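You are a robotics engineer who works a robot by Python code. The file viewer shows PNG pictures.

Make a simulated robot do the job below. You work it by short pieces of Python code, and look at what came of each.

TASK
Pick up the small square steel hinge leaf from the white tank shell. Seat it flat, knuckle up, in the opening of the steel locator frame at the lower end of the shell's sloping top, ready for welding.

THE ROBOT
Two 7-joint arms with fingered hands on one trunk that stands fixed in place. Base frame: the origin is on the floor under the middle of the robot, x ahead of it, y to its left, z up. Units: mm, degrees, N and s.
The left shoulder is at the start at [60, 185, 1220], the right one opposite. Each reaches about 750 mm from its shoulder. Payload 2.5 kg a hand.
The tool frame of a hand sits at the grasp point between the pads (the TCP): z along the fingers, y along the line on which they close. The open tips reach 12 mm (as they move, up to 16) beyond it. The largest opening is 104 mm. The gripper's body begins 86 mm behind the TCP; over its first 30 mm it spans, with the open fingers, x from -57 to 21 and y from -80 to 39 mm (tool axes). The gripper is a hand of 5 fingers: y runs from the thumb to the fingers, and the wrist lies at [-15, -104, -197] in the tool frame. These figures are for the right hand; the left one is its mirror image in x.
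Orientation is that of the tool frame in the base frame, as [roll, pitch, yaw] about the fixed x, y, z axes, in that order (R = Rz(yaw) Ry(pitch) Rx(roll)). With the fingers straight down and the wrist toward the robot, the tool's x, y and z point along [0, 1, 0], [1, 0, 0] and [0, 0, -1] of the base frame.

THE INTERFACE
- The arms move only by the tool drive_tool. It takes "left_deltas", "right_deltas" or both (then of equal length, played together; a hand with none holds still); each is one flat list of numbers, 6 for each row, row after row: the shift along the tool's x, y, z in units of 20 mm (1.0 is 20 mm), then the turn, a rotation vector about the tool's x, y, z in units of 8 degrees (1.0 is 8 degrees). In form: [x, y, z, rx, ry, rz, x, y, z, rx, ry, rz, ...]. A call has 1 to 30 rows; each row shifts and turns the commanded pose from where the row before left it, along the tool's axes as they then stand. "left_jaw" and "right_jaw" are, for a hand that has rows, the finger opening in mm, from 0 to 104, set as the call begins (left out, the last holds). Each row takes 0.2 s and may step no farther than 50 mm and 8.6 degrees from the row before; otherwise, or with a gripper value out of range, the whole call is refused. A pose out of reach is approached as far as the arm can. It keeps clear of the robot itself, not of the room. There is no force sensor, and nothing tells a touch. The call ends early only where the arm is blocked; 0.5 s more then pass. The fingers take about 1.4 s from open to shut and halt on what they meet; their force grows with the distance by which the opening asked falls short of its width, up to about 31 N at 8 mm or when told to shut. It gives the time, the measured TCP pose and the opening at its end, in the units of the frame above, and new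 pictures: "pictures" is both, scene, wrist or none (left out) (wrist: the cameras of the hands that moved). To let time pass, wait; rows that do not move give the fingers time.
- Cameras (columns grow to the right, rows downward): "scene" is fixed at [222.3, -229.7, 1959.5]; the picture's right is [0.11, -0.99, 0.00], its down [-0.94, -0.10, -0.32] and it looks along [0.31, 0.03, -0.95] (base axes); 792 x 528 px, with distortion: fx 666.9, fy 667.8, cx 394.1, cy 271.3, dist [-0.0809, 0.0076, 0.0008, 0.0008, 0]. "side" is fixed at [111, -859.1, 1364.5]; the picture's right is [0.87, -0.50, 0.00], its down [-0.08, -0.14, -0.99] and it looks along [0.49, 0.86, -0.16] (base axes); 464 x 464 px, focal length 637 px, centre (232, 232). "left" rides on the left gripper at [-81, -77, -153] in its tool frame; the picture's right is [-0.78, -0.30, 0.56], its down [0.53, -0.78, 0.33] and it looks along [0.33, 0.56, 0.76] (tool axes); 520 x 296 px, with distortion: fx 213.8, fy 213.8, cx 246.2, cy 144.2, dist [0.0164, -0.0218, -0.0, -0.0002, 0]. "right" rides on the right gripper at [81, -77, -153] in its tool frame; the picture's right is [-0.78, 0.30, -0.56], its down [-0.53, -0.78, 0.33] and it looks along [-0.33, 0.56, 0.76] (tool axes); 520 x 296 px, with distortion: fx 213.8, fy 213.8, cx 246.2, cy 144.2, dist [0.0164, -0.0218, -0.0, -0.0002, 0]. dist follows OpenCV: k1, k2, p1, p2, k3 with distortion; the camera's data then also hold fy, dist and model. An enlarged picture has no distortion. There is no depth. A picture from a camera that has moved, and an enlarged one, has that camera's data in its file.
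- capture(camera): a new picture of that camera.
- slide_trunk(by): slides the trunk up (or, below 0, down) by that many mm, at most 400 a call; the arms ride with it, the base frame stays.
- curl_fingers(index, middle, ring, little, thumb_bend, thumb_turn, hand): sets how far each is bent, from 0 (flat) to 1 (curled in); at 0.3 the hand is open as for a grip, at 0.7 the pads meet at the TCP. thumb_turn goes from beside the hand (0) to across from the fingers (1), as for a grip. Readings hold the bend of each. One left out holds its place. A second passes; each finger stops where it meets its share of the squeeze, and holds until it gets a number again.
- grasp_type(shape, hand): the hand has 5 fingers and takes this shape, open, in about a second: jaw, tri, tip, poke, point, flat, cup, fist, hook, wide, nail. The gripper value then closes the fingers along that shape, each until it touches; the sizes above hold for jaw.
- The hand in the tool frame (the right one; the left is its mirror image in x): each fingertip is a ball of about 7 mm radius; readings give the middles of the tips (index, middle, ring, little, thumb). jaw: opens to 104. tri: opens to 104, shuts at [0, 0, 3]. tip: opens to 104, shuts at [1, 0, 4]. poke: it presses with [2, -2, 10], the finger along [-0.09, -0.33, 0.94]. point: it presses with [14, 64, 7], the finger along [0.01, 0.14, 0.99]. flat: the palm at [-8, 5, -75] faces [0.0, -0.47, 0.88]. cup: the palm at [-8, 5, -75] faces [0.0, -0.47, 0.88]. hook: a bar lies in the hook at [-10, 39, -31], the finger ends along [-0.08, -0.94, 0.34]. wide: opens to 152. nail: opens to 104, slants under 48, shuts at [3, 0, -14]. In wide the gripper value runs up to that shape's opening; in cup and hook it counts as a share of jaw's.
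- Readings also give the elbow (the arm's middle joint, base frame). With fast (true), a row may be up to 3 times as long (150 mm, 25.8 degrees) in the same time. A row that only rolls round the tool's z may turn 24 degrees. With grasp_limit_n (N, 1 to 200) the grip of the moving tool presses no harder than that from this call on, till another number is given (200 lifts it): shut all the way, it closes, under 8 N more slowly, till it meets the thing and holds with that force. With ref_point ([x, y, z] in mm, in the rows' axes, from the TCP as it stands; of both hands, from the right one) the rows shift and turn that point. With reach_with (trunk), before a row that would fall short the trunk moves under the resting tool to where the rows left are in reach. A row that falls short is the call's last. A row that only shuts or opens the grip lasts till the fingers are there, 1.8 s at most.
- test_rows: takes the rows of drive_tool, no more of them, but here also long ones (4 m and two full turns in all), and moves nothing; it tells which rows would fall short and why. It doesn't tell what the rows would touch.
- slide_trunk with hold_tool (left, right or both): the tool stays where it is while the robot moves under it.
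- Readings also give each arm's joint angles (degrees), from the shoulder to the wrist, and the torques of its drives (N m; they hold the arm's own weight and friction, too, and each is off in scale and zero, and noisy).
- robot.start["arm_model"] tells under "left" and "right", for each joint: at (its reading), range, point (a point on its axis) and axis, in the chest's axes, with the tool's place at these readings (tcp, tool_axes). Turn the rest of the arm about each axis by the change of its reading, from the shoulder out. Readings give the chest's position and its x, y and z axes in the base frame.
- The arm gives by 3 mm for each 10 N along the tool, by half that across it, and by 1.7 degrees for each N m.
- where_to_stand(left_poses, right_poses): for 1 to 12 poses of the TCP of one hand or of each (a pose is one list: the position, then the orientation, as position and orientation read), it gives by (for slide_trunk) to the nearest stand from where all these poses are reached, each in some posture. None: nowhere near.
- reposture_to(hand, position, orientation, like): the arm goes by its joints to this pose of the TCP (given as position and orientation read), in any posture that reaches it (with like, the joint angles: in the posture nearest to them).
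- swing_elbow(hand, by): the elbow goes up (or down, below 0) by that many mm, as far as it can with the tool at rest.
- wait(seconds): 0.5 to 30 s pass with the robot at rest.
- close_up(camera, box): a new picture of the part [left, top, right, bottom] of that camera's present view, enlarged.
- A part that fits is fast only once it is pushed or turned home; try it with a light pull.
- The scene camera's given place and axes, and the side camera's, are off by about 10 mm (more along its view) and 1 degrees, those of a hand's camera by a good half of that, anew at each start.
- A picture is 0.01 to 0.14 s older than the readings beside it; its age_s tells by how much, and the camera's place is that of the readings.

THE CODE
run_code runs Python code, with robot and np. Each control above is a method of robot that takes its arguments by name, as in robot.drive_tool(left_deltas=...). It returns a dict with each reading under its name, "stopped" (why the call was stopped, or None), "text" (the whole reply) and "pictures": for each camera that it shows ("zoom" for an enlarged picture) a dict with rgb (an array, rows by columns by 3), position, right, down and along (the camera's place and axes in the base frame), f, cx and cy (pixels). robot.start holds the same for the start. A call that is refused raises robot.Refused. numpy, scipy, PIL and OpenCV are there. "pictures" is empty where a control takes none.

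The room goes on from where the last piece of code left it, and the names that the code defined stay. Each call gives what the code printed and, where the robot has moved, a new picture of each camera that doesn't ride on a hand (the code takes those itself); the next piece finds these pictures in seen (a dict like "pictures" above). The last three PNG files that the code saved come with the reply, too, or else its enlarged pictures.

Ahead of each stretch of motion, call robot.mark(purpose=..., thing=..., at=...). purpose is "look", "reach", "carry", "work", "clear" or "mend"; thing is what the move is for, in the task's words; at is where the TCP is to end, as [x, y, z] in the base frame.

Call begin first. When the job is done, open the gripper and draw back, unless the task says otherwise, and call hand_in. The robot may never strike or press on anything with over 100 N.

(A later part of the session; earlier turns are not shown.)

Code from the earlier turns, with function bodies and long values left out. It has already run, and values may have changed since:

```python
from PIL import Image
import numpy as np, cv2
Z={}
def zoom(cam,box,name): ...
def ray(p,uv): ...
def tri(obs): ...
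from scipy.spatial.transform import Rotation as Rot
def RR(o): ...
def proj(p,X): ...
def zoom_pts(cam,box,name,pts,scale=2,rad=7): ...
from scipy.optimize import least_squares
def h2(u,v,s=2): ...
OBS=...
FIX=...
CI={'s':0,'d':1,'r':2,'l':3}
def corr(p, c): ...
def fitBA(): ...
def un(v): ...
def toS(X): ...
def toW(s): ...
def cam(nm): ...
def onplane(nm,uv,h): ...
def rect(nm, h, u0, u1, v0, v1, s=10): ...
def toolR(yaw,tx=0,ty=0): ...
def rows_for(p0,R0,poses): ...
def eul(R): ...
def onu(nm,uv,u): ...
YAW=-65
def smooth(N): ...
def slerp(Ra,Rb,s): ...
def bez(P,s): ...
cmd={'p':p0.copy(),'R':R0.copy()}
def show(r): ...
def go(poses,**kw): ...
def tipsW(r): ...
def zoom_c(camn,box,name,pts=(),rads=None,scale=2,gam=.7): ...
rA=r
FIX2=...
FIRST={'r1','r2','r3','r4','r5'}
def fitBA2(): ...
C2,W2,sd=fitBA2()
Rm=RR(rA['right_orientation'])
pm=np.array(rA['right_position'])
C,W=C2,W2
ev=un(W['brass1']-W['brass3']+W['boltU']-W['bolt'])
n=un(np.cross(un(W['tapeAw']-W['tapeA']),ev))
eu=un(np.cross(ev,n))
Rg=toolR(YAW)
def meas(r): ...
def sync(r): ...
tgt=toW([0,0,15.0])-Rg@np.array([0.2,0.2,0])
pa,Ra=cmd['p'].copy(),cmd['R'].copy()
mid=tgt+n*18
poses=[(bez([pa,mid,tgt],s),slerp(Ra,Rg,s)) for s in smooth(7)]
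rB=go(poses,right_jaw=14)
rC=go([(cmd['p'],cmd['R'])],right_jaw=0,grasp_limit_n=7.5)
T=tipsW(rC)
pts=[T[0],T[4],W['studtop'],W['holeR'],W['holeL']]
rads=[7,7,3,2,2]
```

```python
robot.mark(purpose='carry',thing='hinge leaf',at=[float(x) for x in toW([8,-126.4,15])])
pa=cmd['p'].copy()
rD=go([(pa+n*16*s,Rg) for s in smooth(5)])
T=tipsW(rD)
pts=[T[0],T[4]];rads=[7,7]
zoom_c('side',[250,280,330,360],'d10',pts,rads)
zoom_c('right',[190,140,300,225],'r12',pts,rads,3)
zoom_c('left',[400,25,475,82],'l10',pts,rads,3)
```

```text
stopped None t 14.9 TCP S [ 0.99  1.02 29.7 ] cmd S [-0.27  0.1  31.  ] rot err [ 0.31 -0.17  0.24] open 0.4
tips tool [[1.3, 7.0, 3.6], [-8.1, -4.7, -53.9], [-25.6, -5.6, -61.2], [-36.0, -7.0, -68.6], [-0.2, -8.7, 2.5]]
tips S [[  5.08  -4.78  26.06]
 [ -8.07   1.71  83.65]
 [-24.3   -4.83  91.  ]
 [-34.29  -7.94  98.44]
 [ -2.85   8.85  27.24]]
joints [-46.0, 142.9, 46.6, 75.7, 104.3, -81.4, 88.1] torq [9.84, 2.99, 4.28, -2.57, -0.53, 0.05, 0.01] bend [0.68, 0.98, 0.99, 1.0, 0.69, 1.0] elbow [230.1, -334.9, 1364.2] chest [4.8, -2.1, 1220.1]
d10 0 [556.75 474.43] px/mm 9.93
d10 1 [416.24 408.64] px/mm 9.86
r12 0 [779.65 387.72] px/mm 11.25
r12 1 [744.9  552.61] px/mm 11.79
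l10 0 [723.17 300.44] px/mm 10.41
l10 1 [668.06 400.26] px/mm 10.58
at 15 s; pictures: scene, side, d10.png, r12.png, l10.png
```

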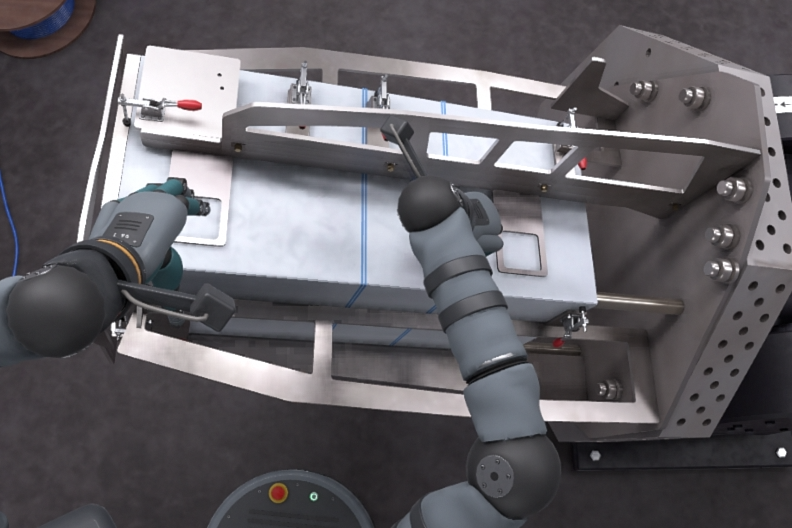

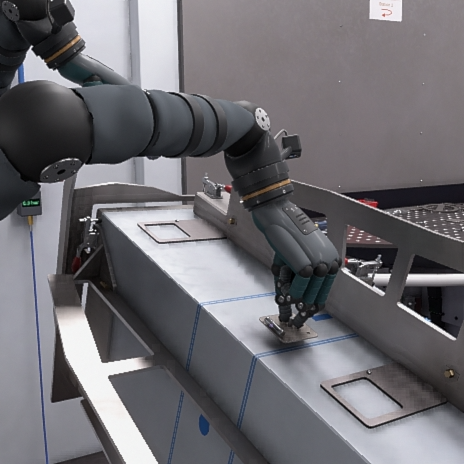

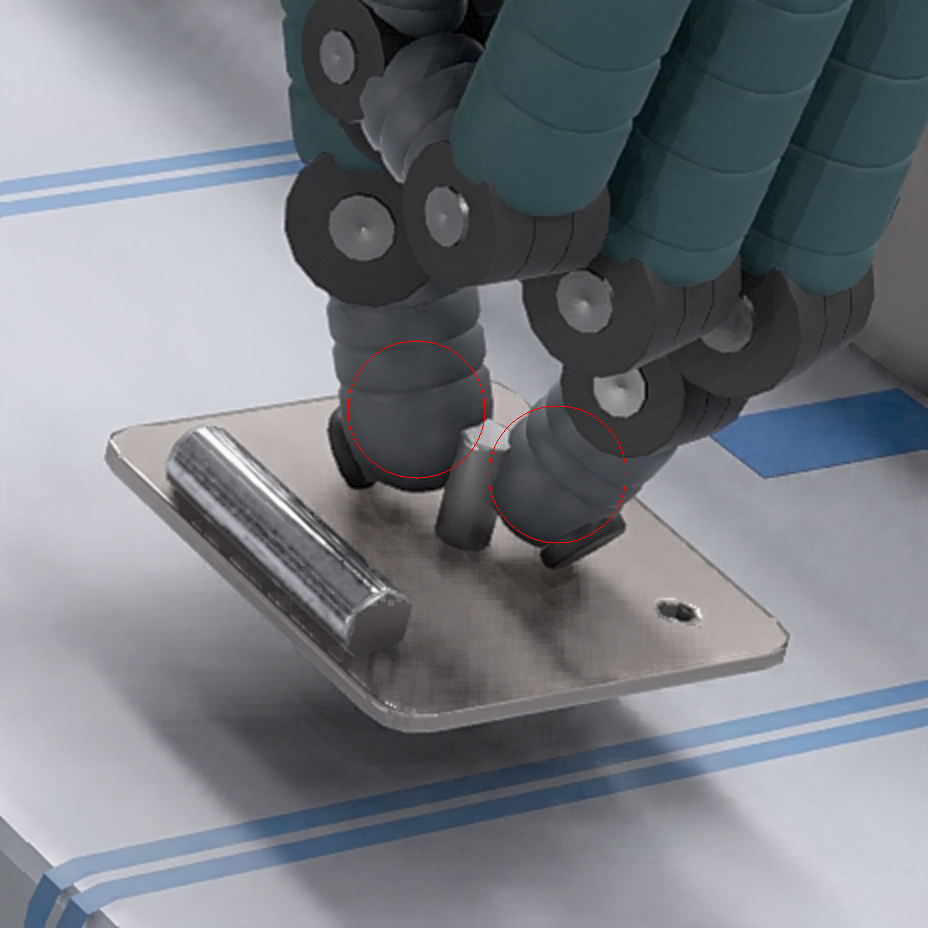

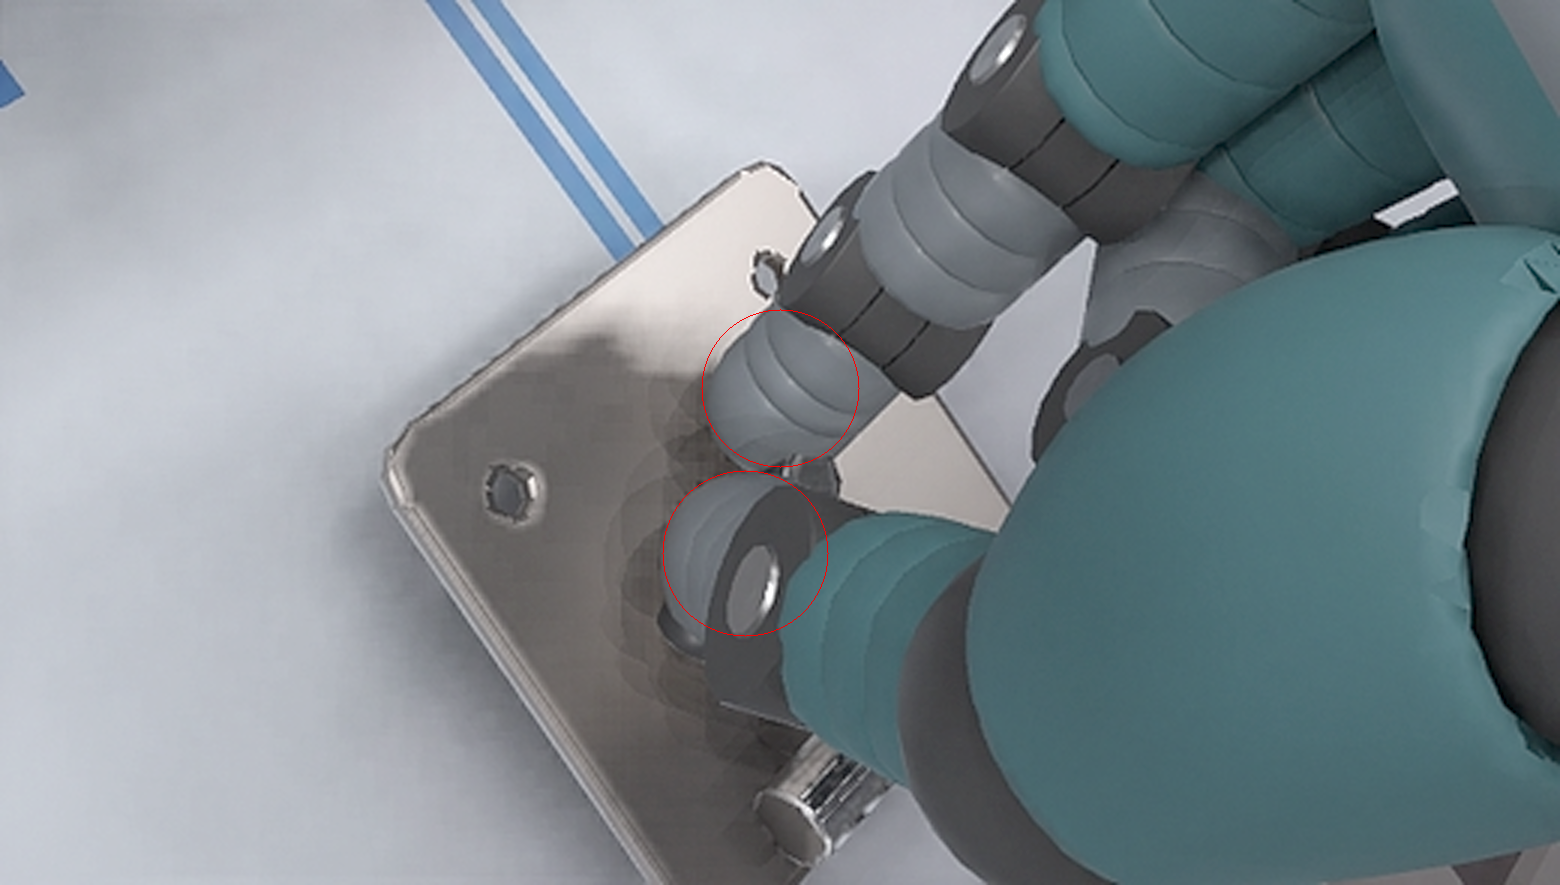

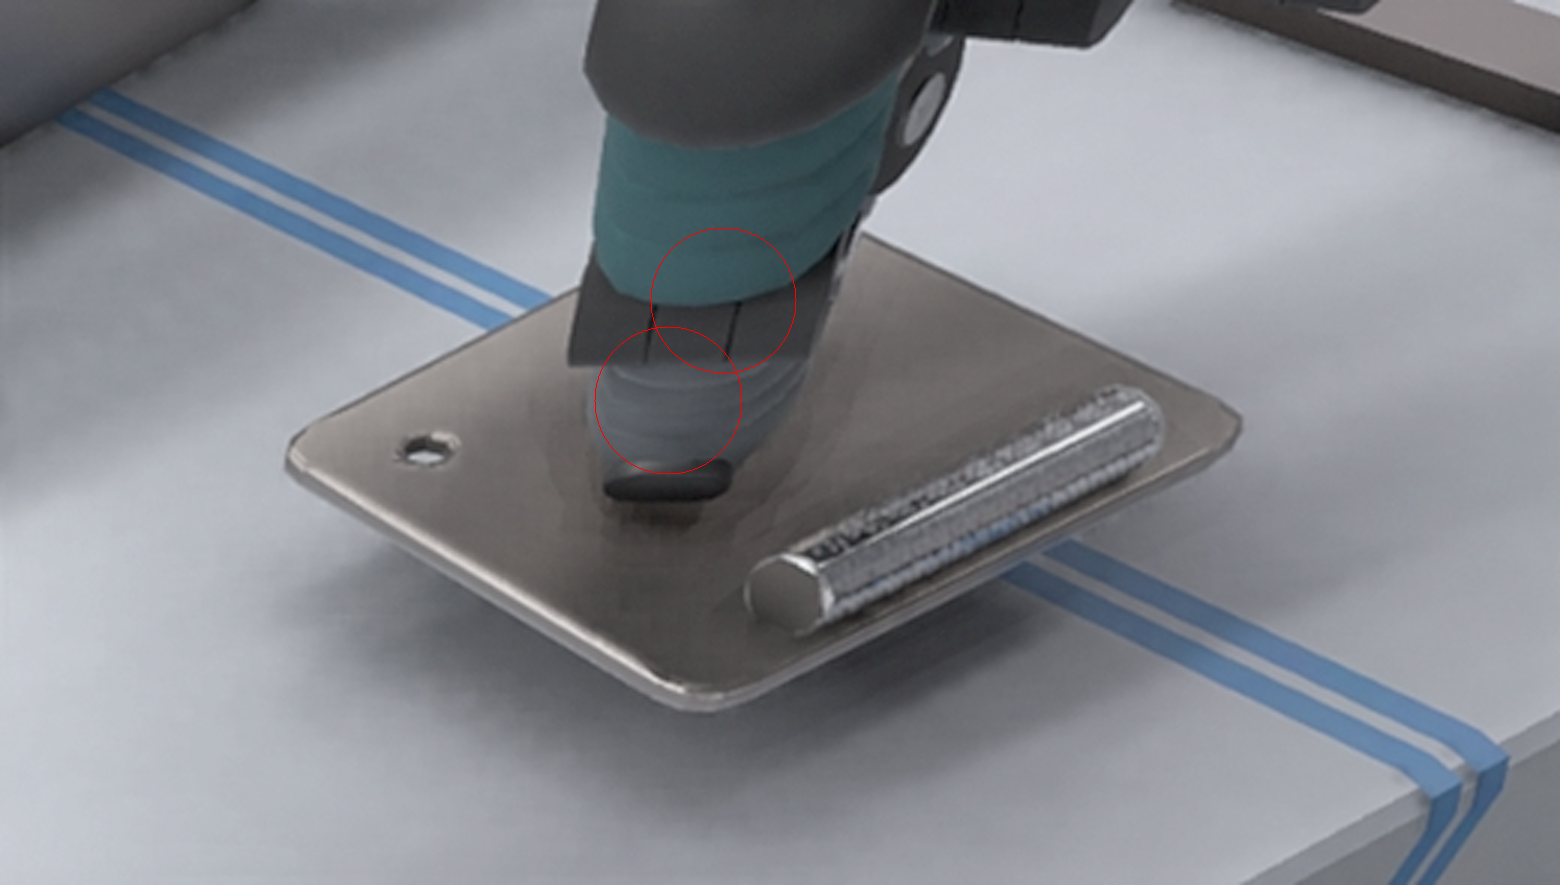

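```python
def rect2(nm,h,uc,vc,half=36,s=10,polys=()):
    im=rect(nm,h,uc-half,uc+half,vc-half,vc+half,s)
    im=(255*(im/255.)**.8).astype(np.uint8)
    for P,col in polys:
        q=np.array([[(vc+half-v)*s,(uc+half-u)*s] for u,v in P])
        cv2.polylines(im,[np.round(q*16).astype(np.int32)],True,col,1,cv2.LINE_AA,4)
    return im
def box(u,v,a,u0,u1,v0,v1):
    a=np.radians(a);c,s=np.cos(a),np.sin(a)
    return [(u+c*x-s*y,v+s*x+c*y) for x,y in [(u0,v0),(u1,v0),(u1,v1),(u0,v1)]]
LB=(-27.9,23.7,-27,27)
g=(0,255,0)
top=np.hstack([rect2(k,2.2,0,0,polys=[(box(0,0,-5.9,*LB),g)]) for k in ['s2','d2']])
bot=np.hstack([rect2(k,18.2,0,0,polys=[(box(-1,-.3,-1,*LB),g)]) for k in ['d10','l10']])
Image.fromarray(np.vstack([top,bot])).save('a.png')
zoom('scene',[480,215,560,285],'s7');zoom('side',[318,358,425,435],'d11');zoom('left',[450,0,520,45],'l11')
OB=(-27.75,27.75,-28.9,28.9)
b=np.vstack([np.hstack([rect2(k,4.6,6,-126,polys=[(box(6,-126.3,0,*OB),g)]) for k in ['s3','d11']]),np.hstack([rect2(k,4.6,6,-126,polys=[(box(6,-126.3,0,*OB),g)]) for k in ['r3','l11']])])
Image.fromarray(b).save('b.png');Image.fromarray(np.vstack([top,bot])).save('a.png')
```

```text
s7 {'position': array([ 222.3, -229.7, 1959.5]), 'right': array([ 0.11, -0.99,  0.  ]), 'down': array([-0.94, -0.1 , -0.32]), 'along': array([ 0.31,  0.03, -0.95]), 'f': 4974.1, 'cx': -546.7, 'cy': 421.6, 'age_s': 0.029, 'rgb': (524, 792, 3)}
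d11 {'position': array([ 111. , -859.1, 1364.5]), 'right': array([ 0.87, -0.5 ,  0.  ]), 'down': array([-0.08, -0.14, -0.99]), 'along': array([ 0.49,  0.86, -0.16]), 'f': 2764.1, 'cx': -372.9, 'cy': -481.3, 'age_s': 0.022, 'rgb': (464, 464, 3)}
l11 {'position': array([ 332.2,  -90.6, 1483.5]), 'right': array([-0.3 , -0.77, -0.56]), 'down': array([-0.78,  0.53, -0.33]), 'along': array([ 0.55,  0.34, -0.76]), 'f': 1022.0, 'cx': -967.7, 'cy': 774.3, 'age_s': 0.038, 'rgb': (295, 520, 3)}
at 15 s; pictures: l11.png, b.png, a.png
```

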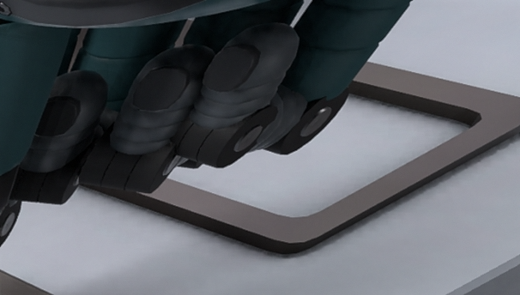

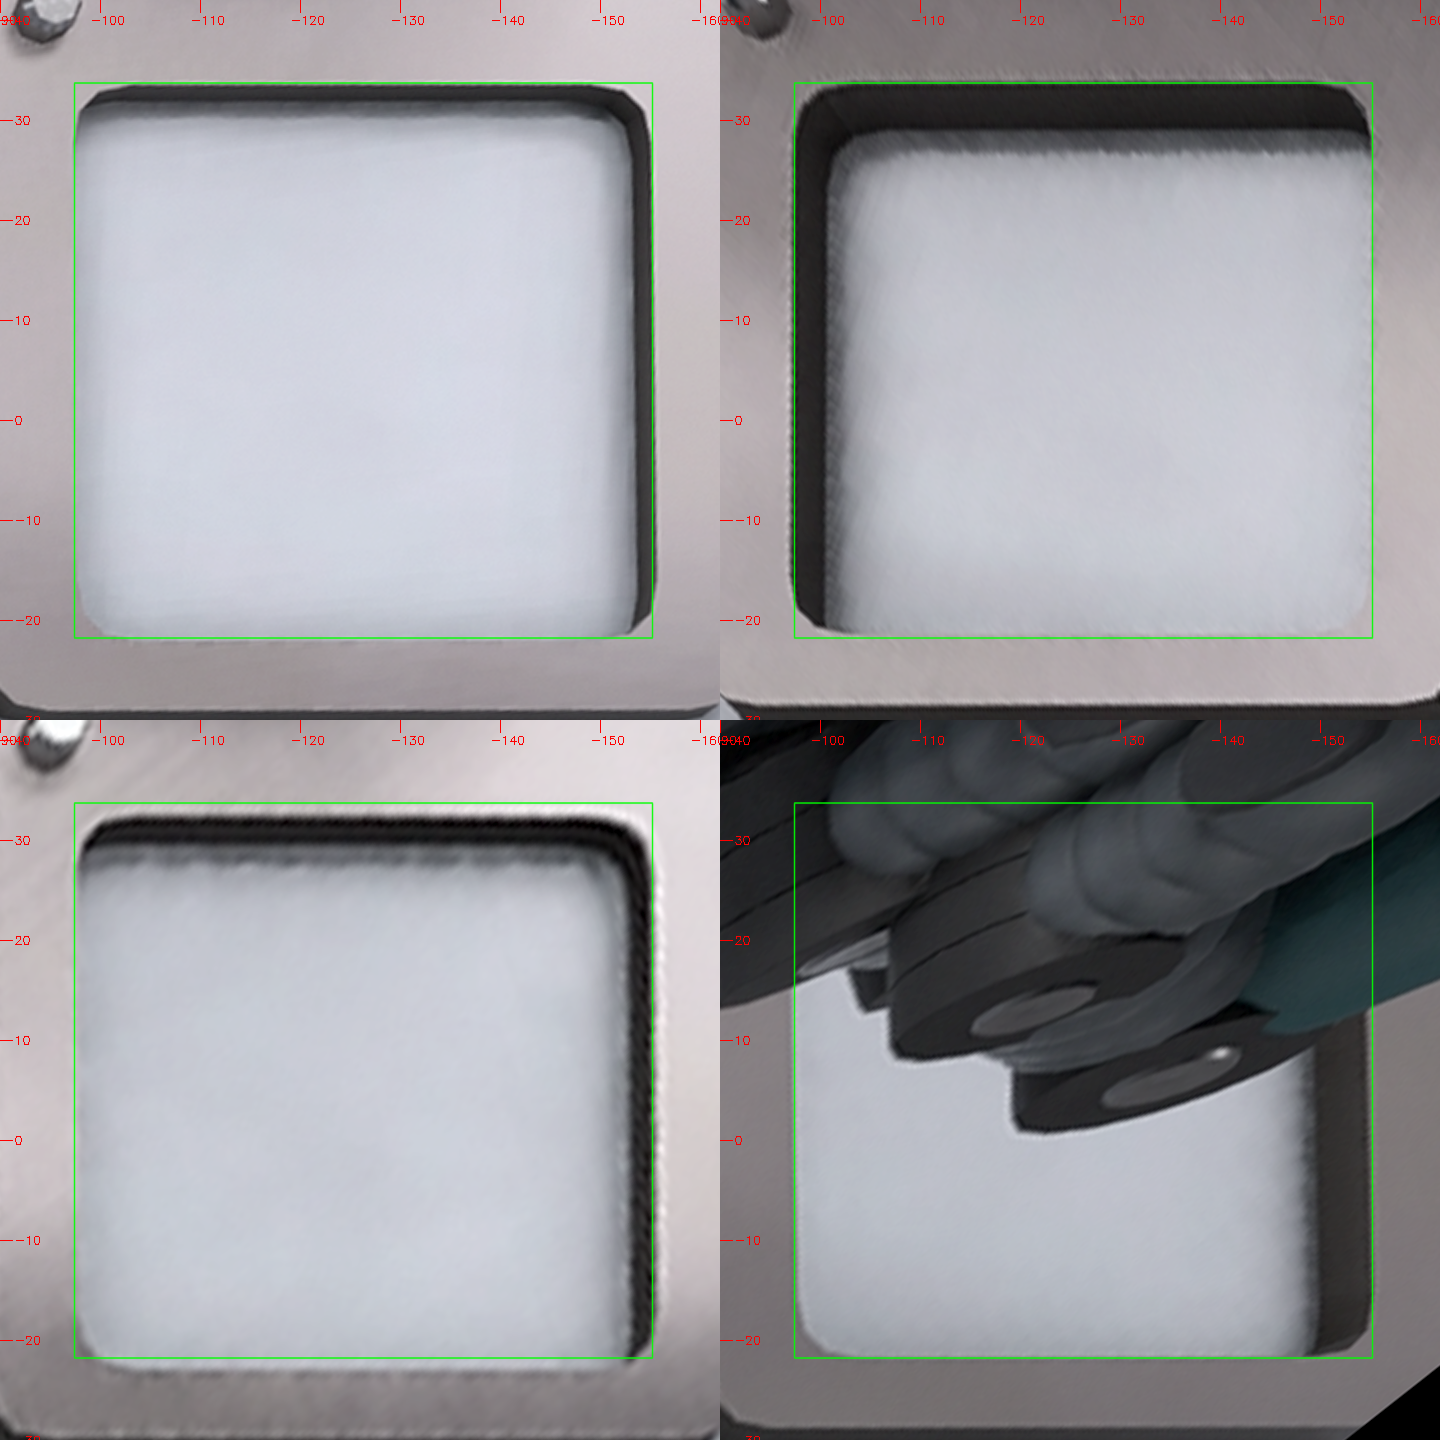

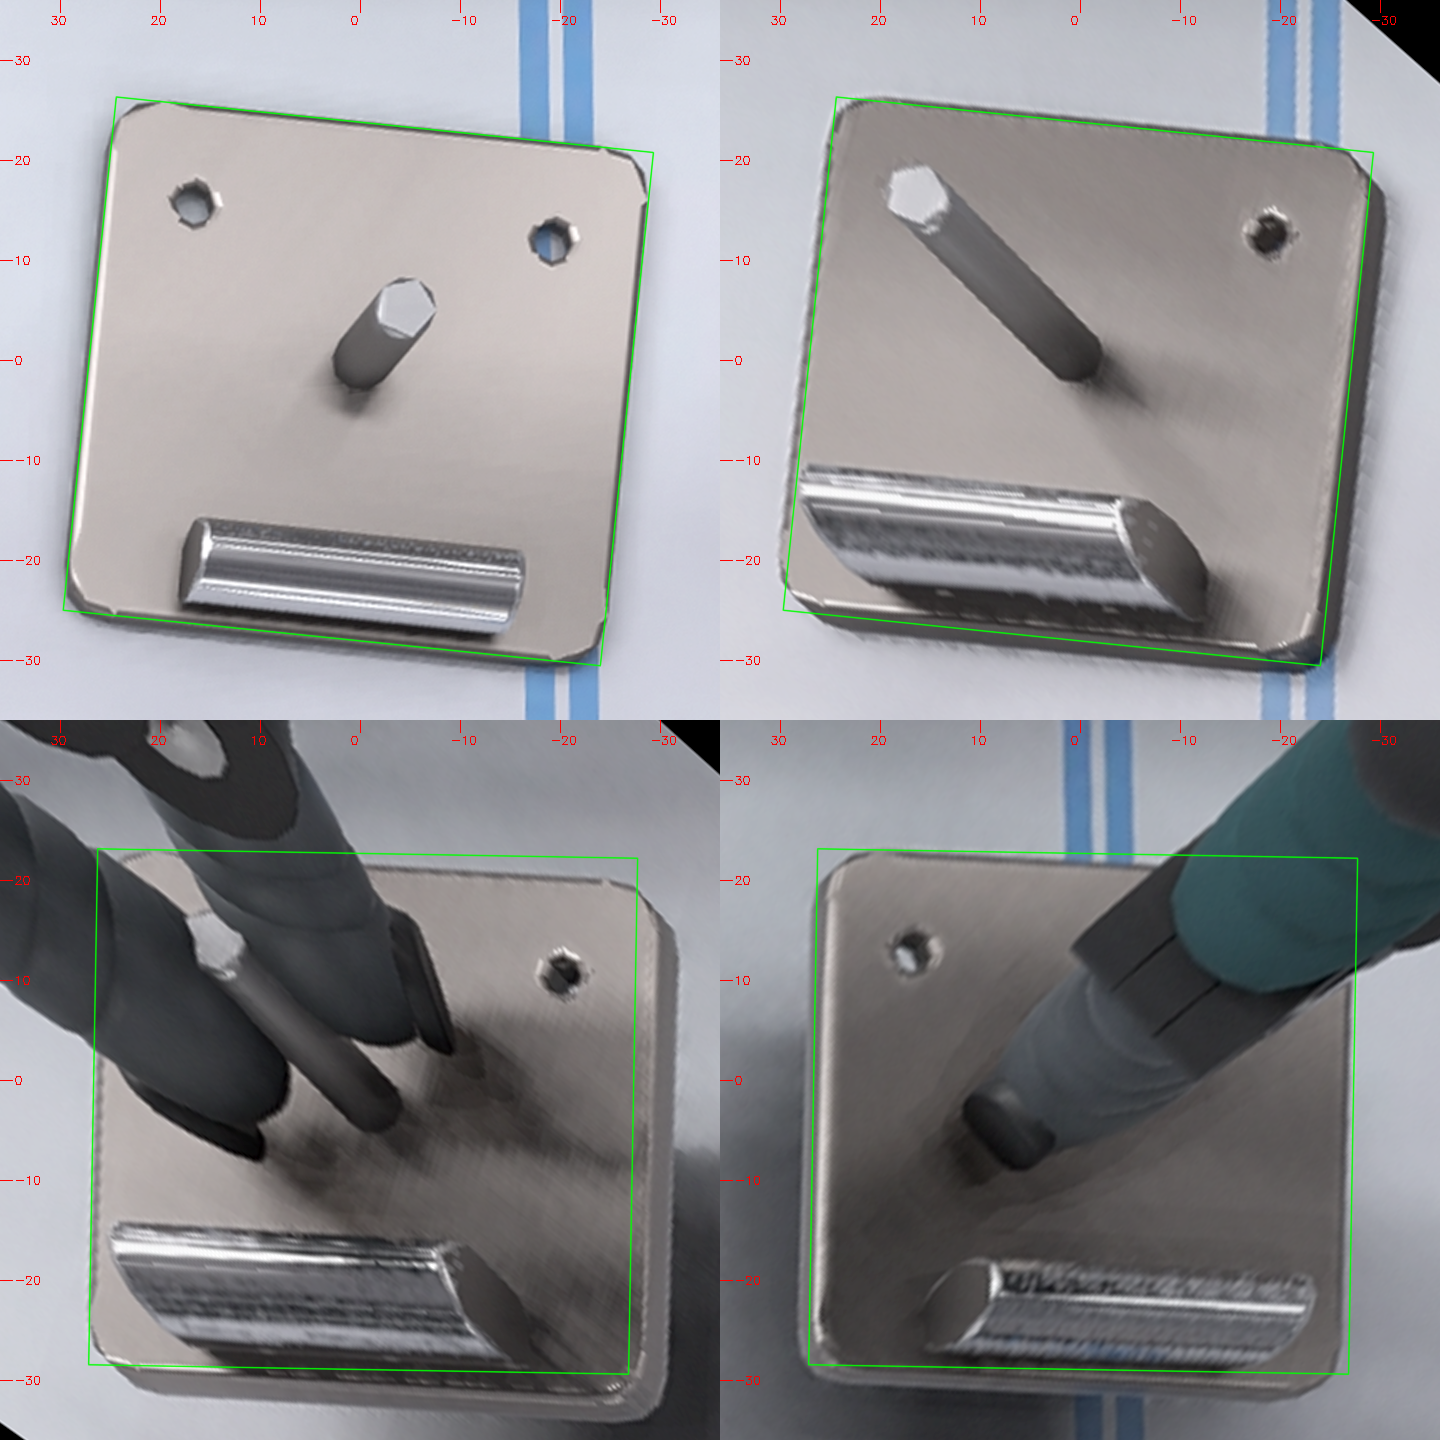

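```python
from scipy.ndimage import map_coordinates,gaussian_filter
def leafX(x,q): # x: u,v,h,rx,ry,rz in S
    return toW(np.array(x[:3])+Rot.from_rotvec(np.radians(x[3:])).as_matrix()@np.array(q,float))
TH=2.4
ED={'far':lambda t,h:(23.7,t*20,h),'near':lambda t,h:(-27.9,t*20,h),'left':lambda t,h:(-2+t*19,27,h),'right':lambda t,h:(-2+t*19,-27,h)}
OUT={'far':(1,0,0),'near':(-1,0,0),'left':(0,1,0),'right':(0,-1,0)}
def edge_pts(nm,x,spec,rng=1.5,p=None):
    p=p or cam(nm);gi=gaussian_filter(p['rgb'].astype(float).mean(2),.8);out=[]
    for e,h,t0,t1 in spec:
        for t in np.linspace(t0,t1,9):
            q=np.array(ED[e](t,h));a=proj(p,leafX(x,q));b=proj(p,leafX(x,ED[e](t+.05,h)));o=proj(p,leafX(x,q+OUT[e]))
            d=un(b-a);nn=np.array([d[1],-d[0]]);nn*=np.sign(nn@(o-a))
            ppm=p['f']/((leafX(x,q)-p['position'])@p['along'])
            ss=np.arange(-rng*ppm,rng*ppm,.1)
            prof=np.mean([map_coordinates(gi,[(a[1]+k*d[1])+ss*nn[1],(a[0]+k*d[0])+ss*nn[0]],order=3,prefilter=False) for k in (-2,-1,0,1,2)],0)
            gr=np.gradient(prof);i=np.argmax(gr)
            out.append((nm,e,h,t,a+ss[i]*nn,nn,ppm,p))
    return out
def fit_leaf(x0,specs,pts,rng=1.5,fixed=None,cams={}):
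    x=np.array(x0,float)
    for it in range(3):
        E=sum([edge_pts(nm,x,sp,rng if it==0 else .7,cams.get(nm)) for nm,sp in specs.items()],[])
        def res(x):
            r=[(proj(p,leafX(x,ED[e](t,h)))-uv)@nn/ppm for nm,e,h,t,uv,nn,ppm,p in E]
            for nm,uv,q in pts:
                p=cams.get(nm) or cam(nm);X=leafX(x,q);r+=list(2*(proj(p,X)-uv)*((X-p['position'])@p['along'])/p['f'])
            return np.array(r)
        o=least_squares(res,x,loss='soft_l1',f_scale=.2);x=o.x
    r=res(x)
    print('pose',x,'edge res',[(E[i][0],E[i][1],round(float(np.median(r[i:i+9])),2)) for i in range(0,len(E),9)],'pts',r[len(E):]/2)
    return x
HR=(13.9,-18,2.3);HL=(13.9,18,2.3);ST=(0,0,14.4)
x_init=fit_leaf([0,0,0,0,0,-5.9],{'d2':[('far',TH,-1,0),('left',TH,-1,.5),('near',0,-.5,1),('right',0,-.5,.5)],'l3':[('far',TH,-1,1),('left',0,-1,1),('near',0,-.5,1),('right',TH,-.5,.5)]},
  [('d2',(353,282),HR),('d2',(262,191),ST),('l3',(109,148),HL)])
x_D=fit_leaf([-1.7,-.8,15.3,0,0,-2.2],{'d10':[('far',TH,-1,0),('left',TH,-1,.1),('near',0,-1,1),('right',0,-1,1)],'l10':[('far',TH,-.1,1),('left',0,-1,1),('near',0,-1,1),('right',TH,-1,.7)]},
  [('d10',h2(679,610),HR),('d10',h2(487,434),ST),('l10',h2(427,449,3),HL)])
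def overlay(nm,x,name,scale=2,extra=(),p=None):
    p=p or cam(nm);im=cv2.resize(p['rgb'],None,fx=scale,fy=scale,interpolation=cv2.INTER_CUBIC)
    for h,col in [(0,(255,0,0)),(TH,(0,255,0))]:
        P=[leafX(x,(a,b,h)) for a,b in box(0,0,0,*LB)]
        cv2.polylines(im,[np.round(((np.array([proj(p,X) for X in P])+.5)*scale-.5)*16).astype(np.int32)],True,col,1,cv2.LINE_AA,4)
    for P in extra:
        cv2.polylines(im,[np.round(((np.array([proj(p,X) for X in P])+.5)*scale-.5)*16).astype(np.int32)],True,(255,255,0),1,cv2.LINE_AA,4)
    Image.fromarray(im).save(name+'.png')
overlay('d10',x_D,'o1');overlay('l10',x_D,'o2',3);overlay('r12',x_D,'o3',3)
```

```text
pose [ 0.04  0.09  0.41  0.24  0.55 -5.45] edge res [('d2', 'far', 0.0), ('d2', 'left', 0.18), ('d2', 'near', 0.13), ('d2', 'right', 0.34), ('l3', 'far', -0.06), ('l3', 'left', 0.28), ('l3', 'near', -0.55), ('l3', 'right', 0.13)] pts [ 0.01 -0.1   0.01 -0.25  0.18 -0.2 ]
pose [-1.38 -0.53 15.48  0.33  0.21 -3.14] edge res [('d10', 'far', 0.08), ('d10', 'left', -0.02), ('d10', 'near', -0.14), ('d10', 'right', 0.11), ('l10', 'far', 0.03), ('l10', 'left', 0.02), ('l10', 'near', 0.49), ('l10', 'right', 0.04)] pts [-0.14  0.03  0.37 -0.4  -0.73  0.08]
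at 15 s; pictures: o1.png, o2.png, o3.png
```

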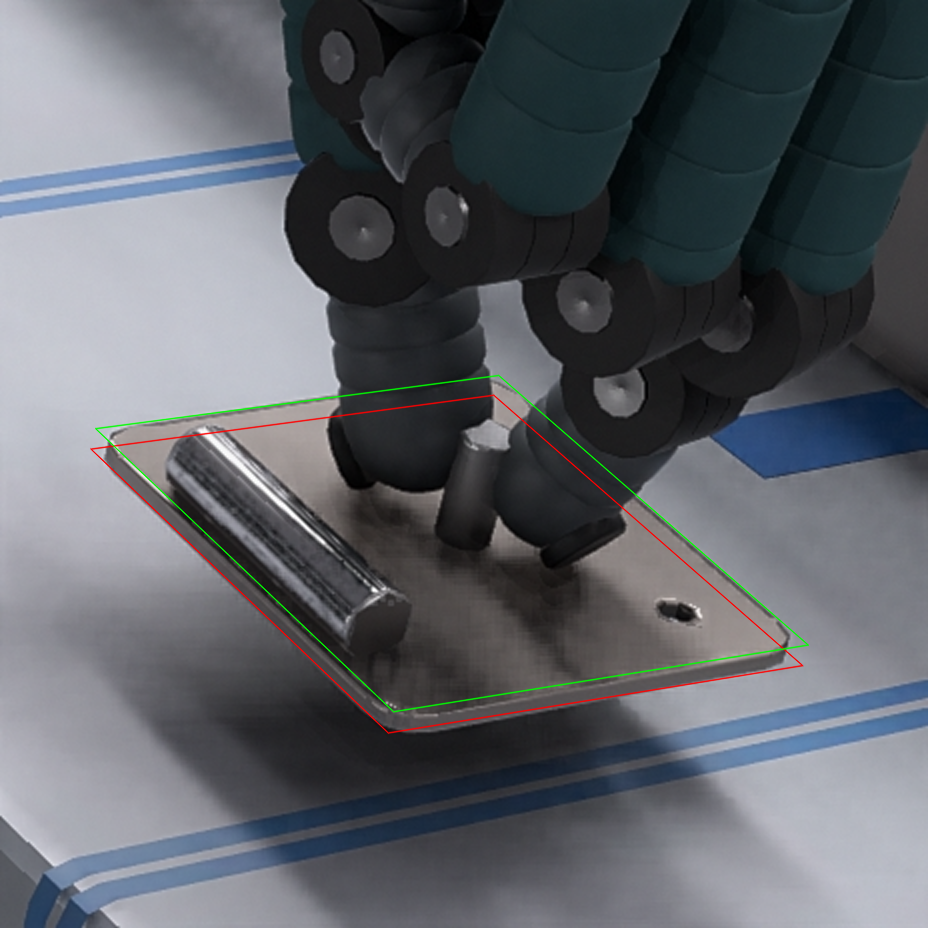

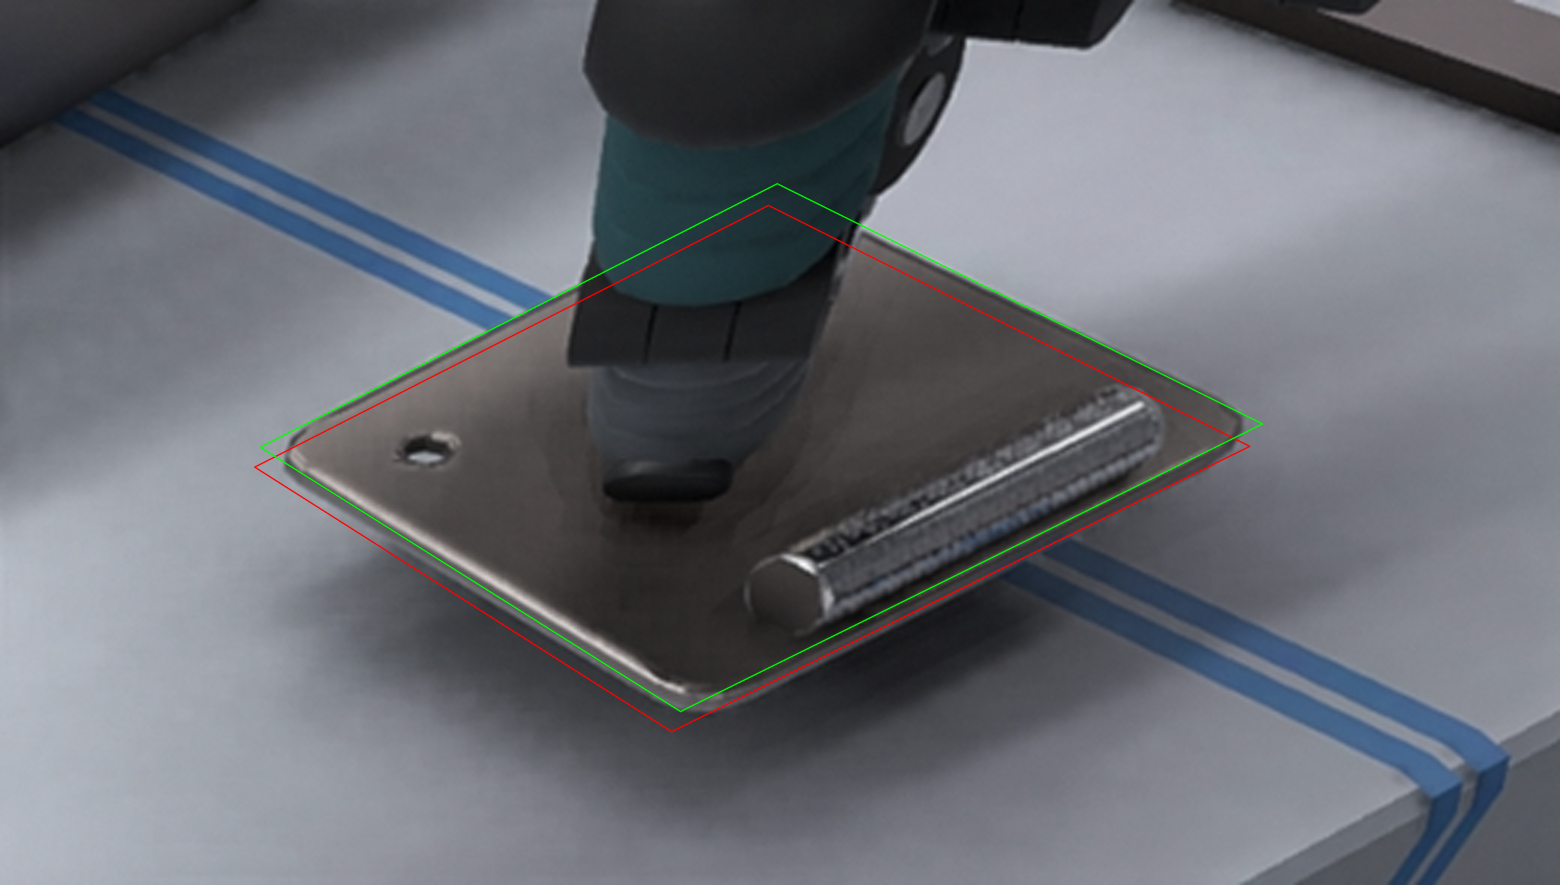

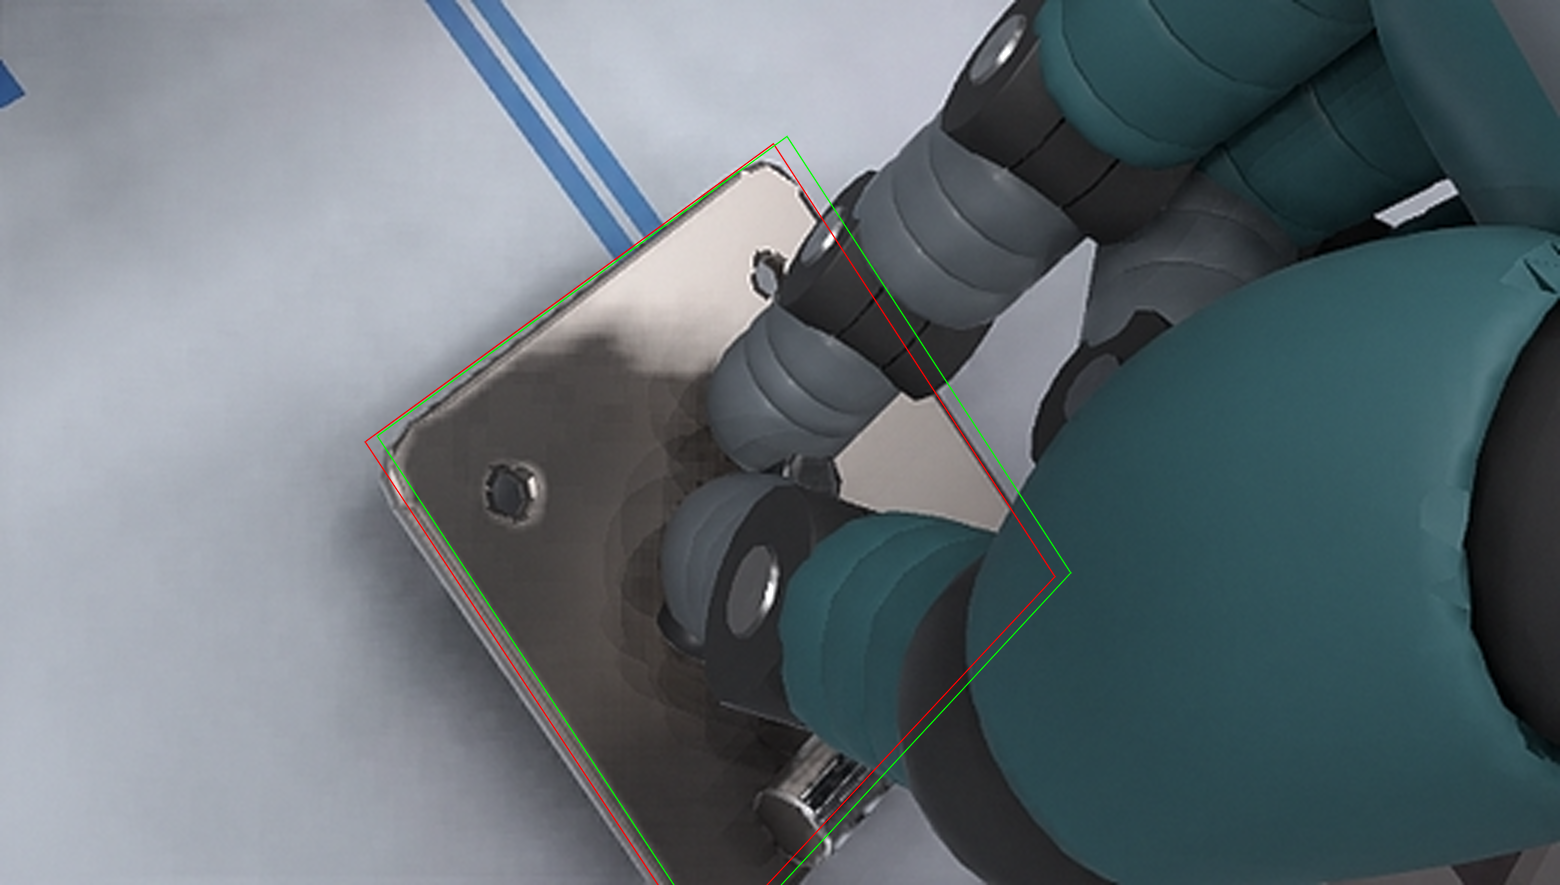

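```python
xl=np.array([-1.45,-.6,15.2]);dyaw=2.6
def moved(p,R,xfrom,xto,dy):
    Q=Rot.from_rotvec(n*np.radians(dy)).as_matrix()
    return toW(xto)+Q@(p-toW(xfrom)),Q@R
pa,Ra=cmd['p'].copy(),cmd['R'].copy()
pe,Re=moved(pa,Ra,xl,[8.0,-126.3,8.5],dyaw)
poses=[(bez([pa,pa+(pe-pa)*.4+n*5,pe+n*14,pe],s),slerp(Ra,Re,s)) for s in smooth(11)]
print(np.array([toS(p) for p,_ in poses]))
t=robot.test_rows(right_deltas=rows_for(pa,Ra,poses));print(t['text'])
assert 'every row is in reach' in t['text']
rE=go(poses)
zoom_c('side',[322,342,422,436],'d12')
zoom_c('right',[185,135,305,235],'r13',scale=3)
zoom_c('left',[450,0,520,45],'l12',scale=3)
```

```text
[[  -0.03   -2.99   31.14]
 [   0.66  -12.3    31.59]
 [   1.81  -27.65   32.33]
 [   3.33  -47.9    33.18]
 [   5.03  -70.5    33.75]
 [   6.63  -91.88   33.55]
 [   7.89 -108.74   32.25]
 [   8.69 -119.33   29.96]
 [   9.05 -124.18   27.29]
 [   9.14 -125.46   25.13]
 [   9.15 -125.55   24.3 ]]
every row is in reach
right fingertips at the last pose, as now bent (base frame): [[549.0, -396.0, 1099.0], [538.0, -408.0, 1157.0], [524.0, -417.0, 1164.0], [515.0, -423.0, 1169.0], [540.0, -384.0, 1104.0]]
stopped None t 17.6 TCP S [  10.08 -125.07   21.65] cmd S [   9.15 -125.55   24.3 ] rot err [ 0.14 -0.2   0.06] open 0.9
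tips tool [[1.3, 7.0, 3.6], [-8.1, -4.7, -53.9], [-25.6, -5.6, -61.2], [-36.7, -7.2, -66.7], [-0.2, -8.7, 2.5]]
tips S [[  14.46 -130.68   18.03]
 [   0.95 -124.68   75.59]
 [ -14.95 -131.97   82.95]
 [ -25.51 -135.69   88.5 ]
 [   5.87 -117.45   19.17]]
joints [-53.9, 134.5, 44.1, 60.5, 102.3, -73.0, 66.5] torq [10.02, 3.4, 3.84, -1.99, -0.52, 0.28, 0.05] bend [0.68, 0.98, 0.99, 1.0, 0.69, 1.0] elbow [227.0, -368.0, 1325.0] chest [4.8, -1.8, 1219.5]
at 18 s; pictures: scene, side, d12.png, r13.png, l12.png
```

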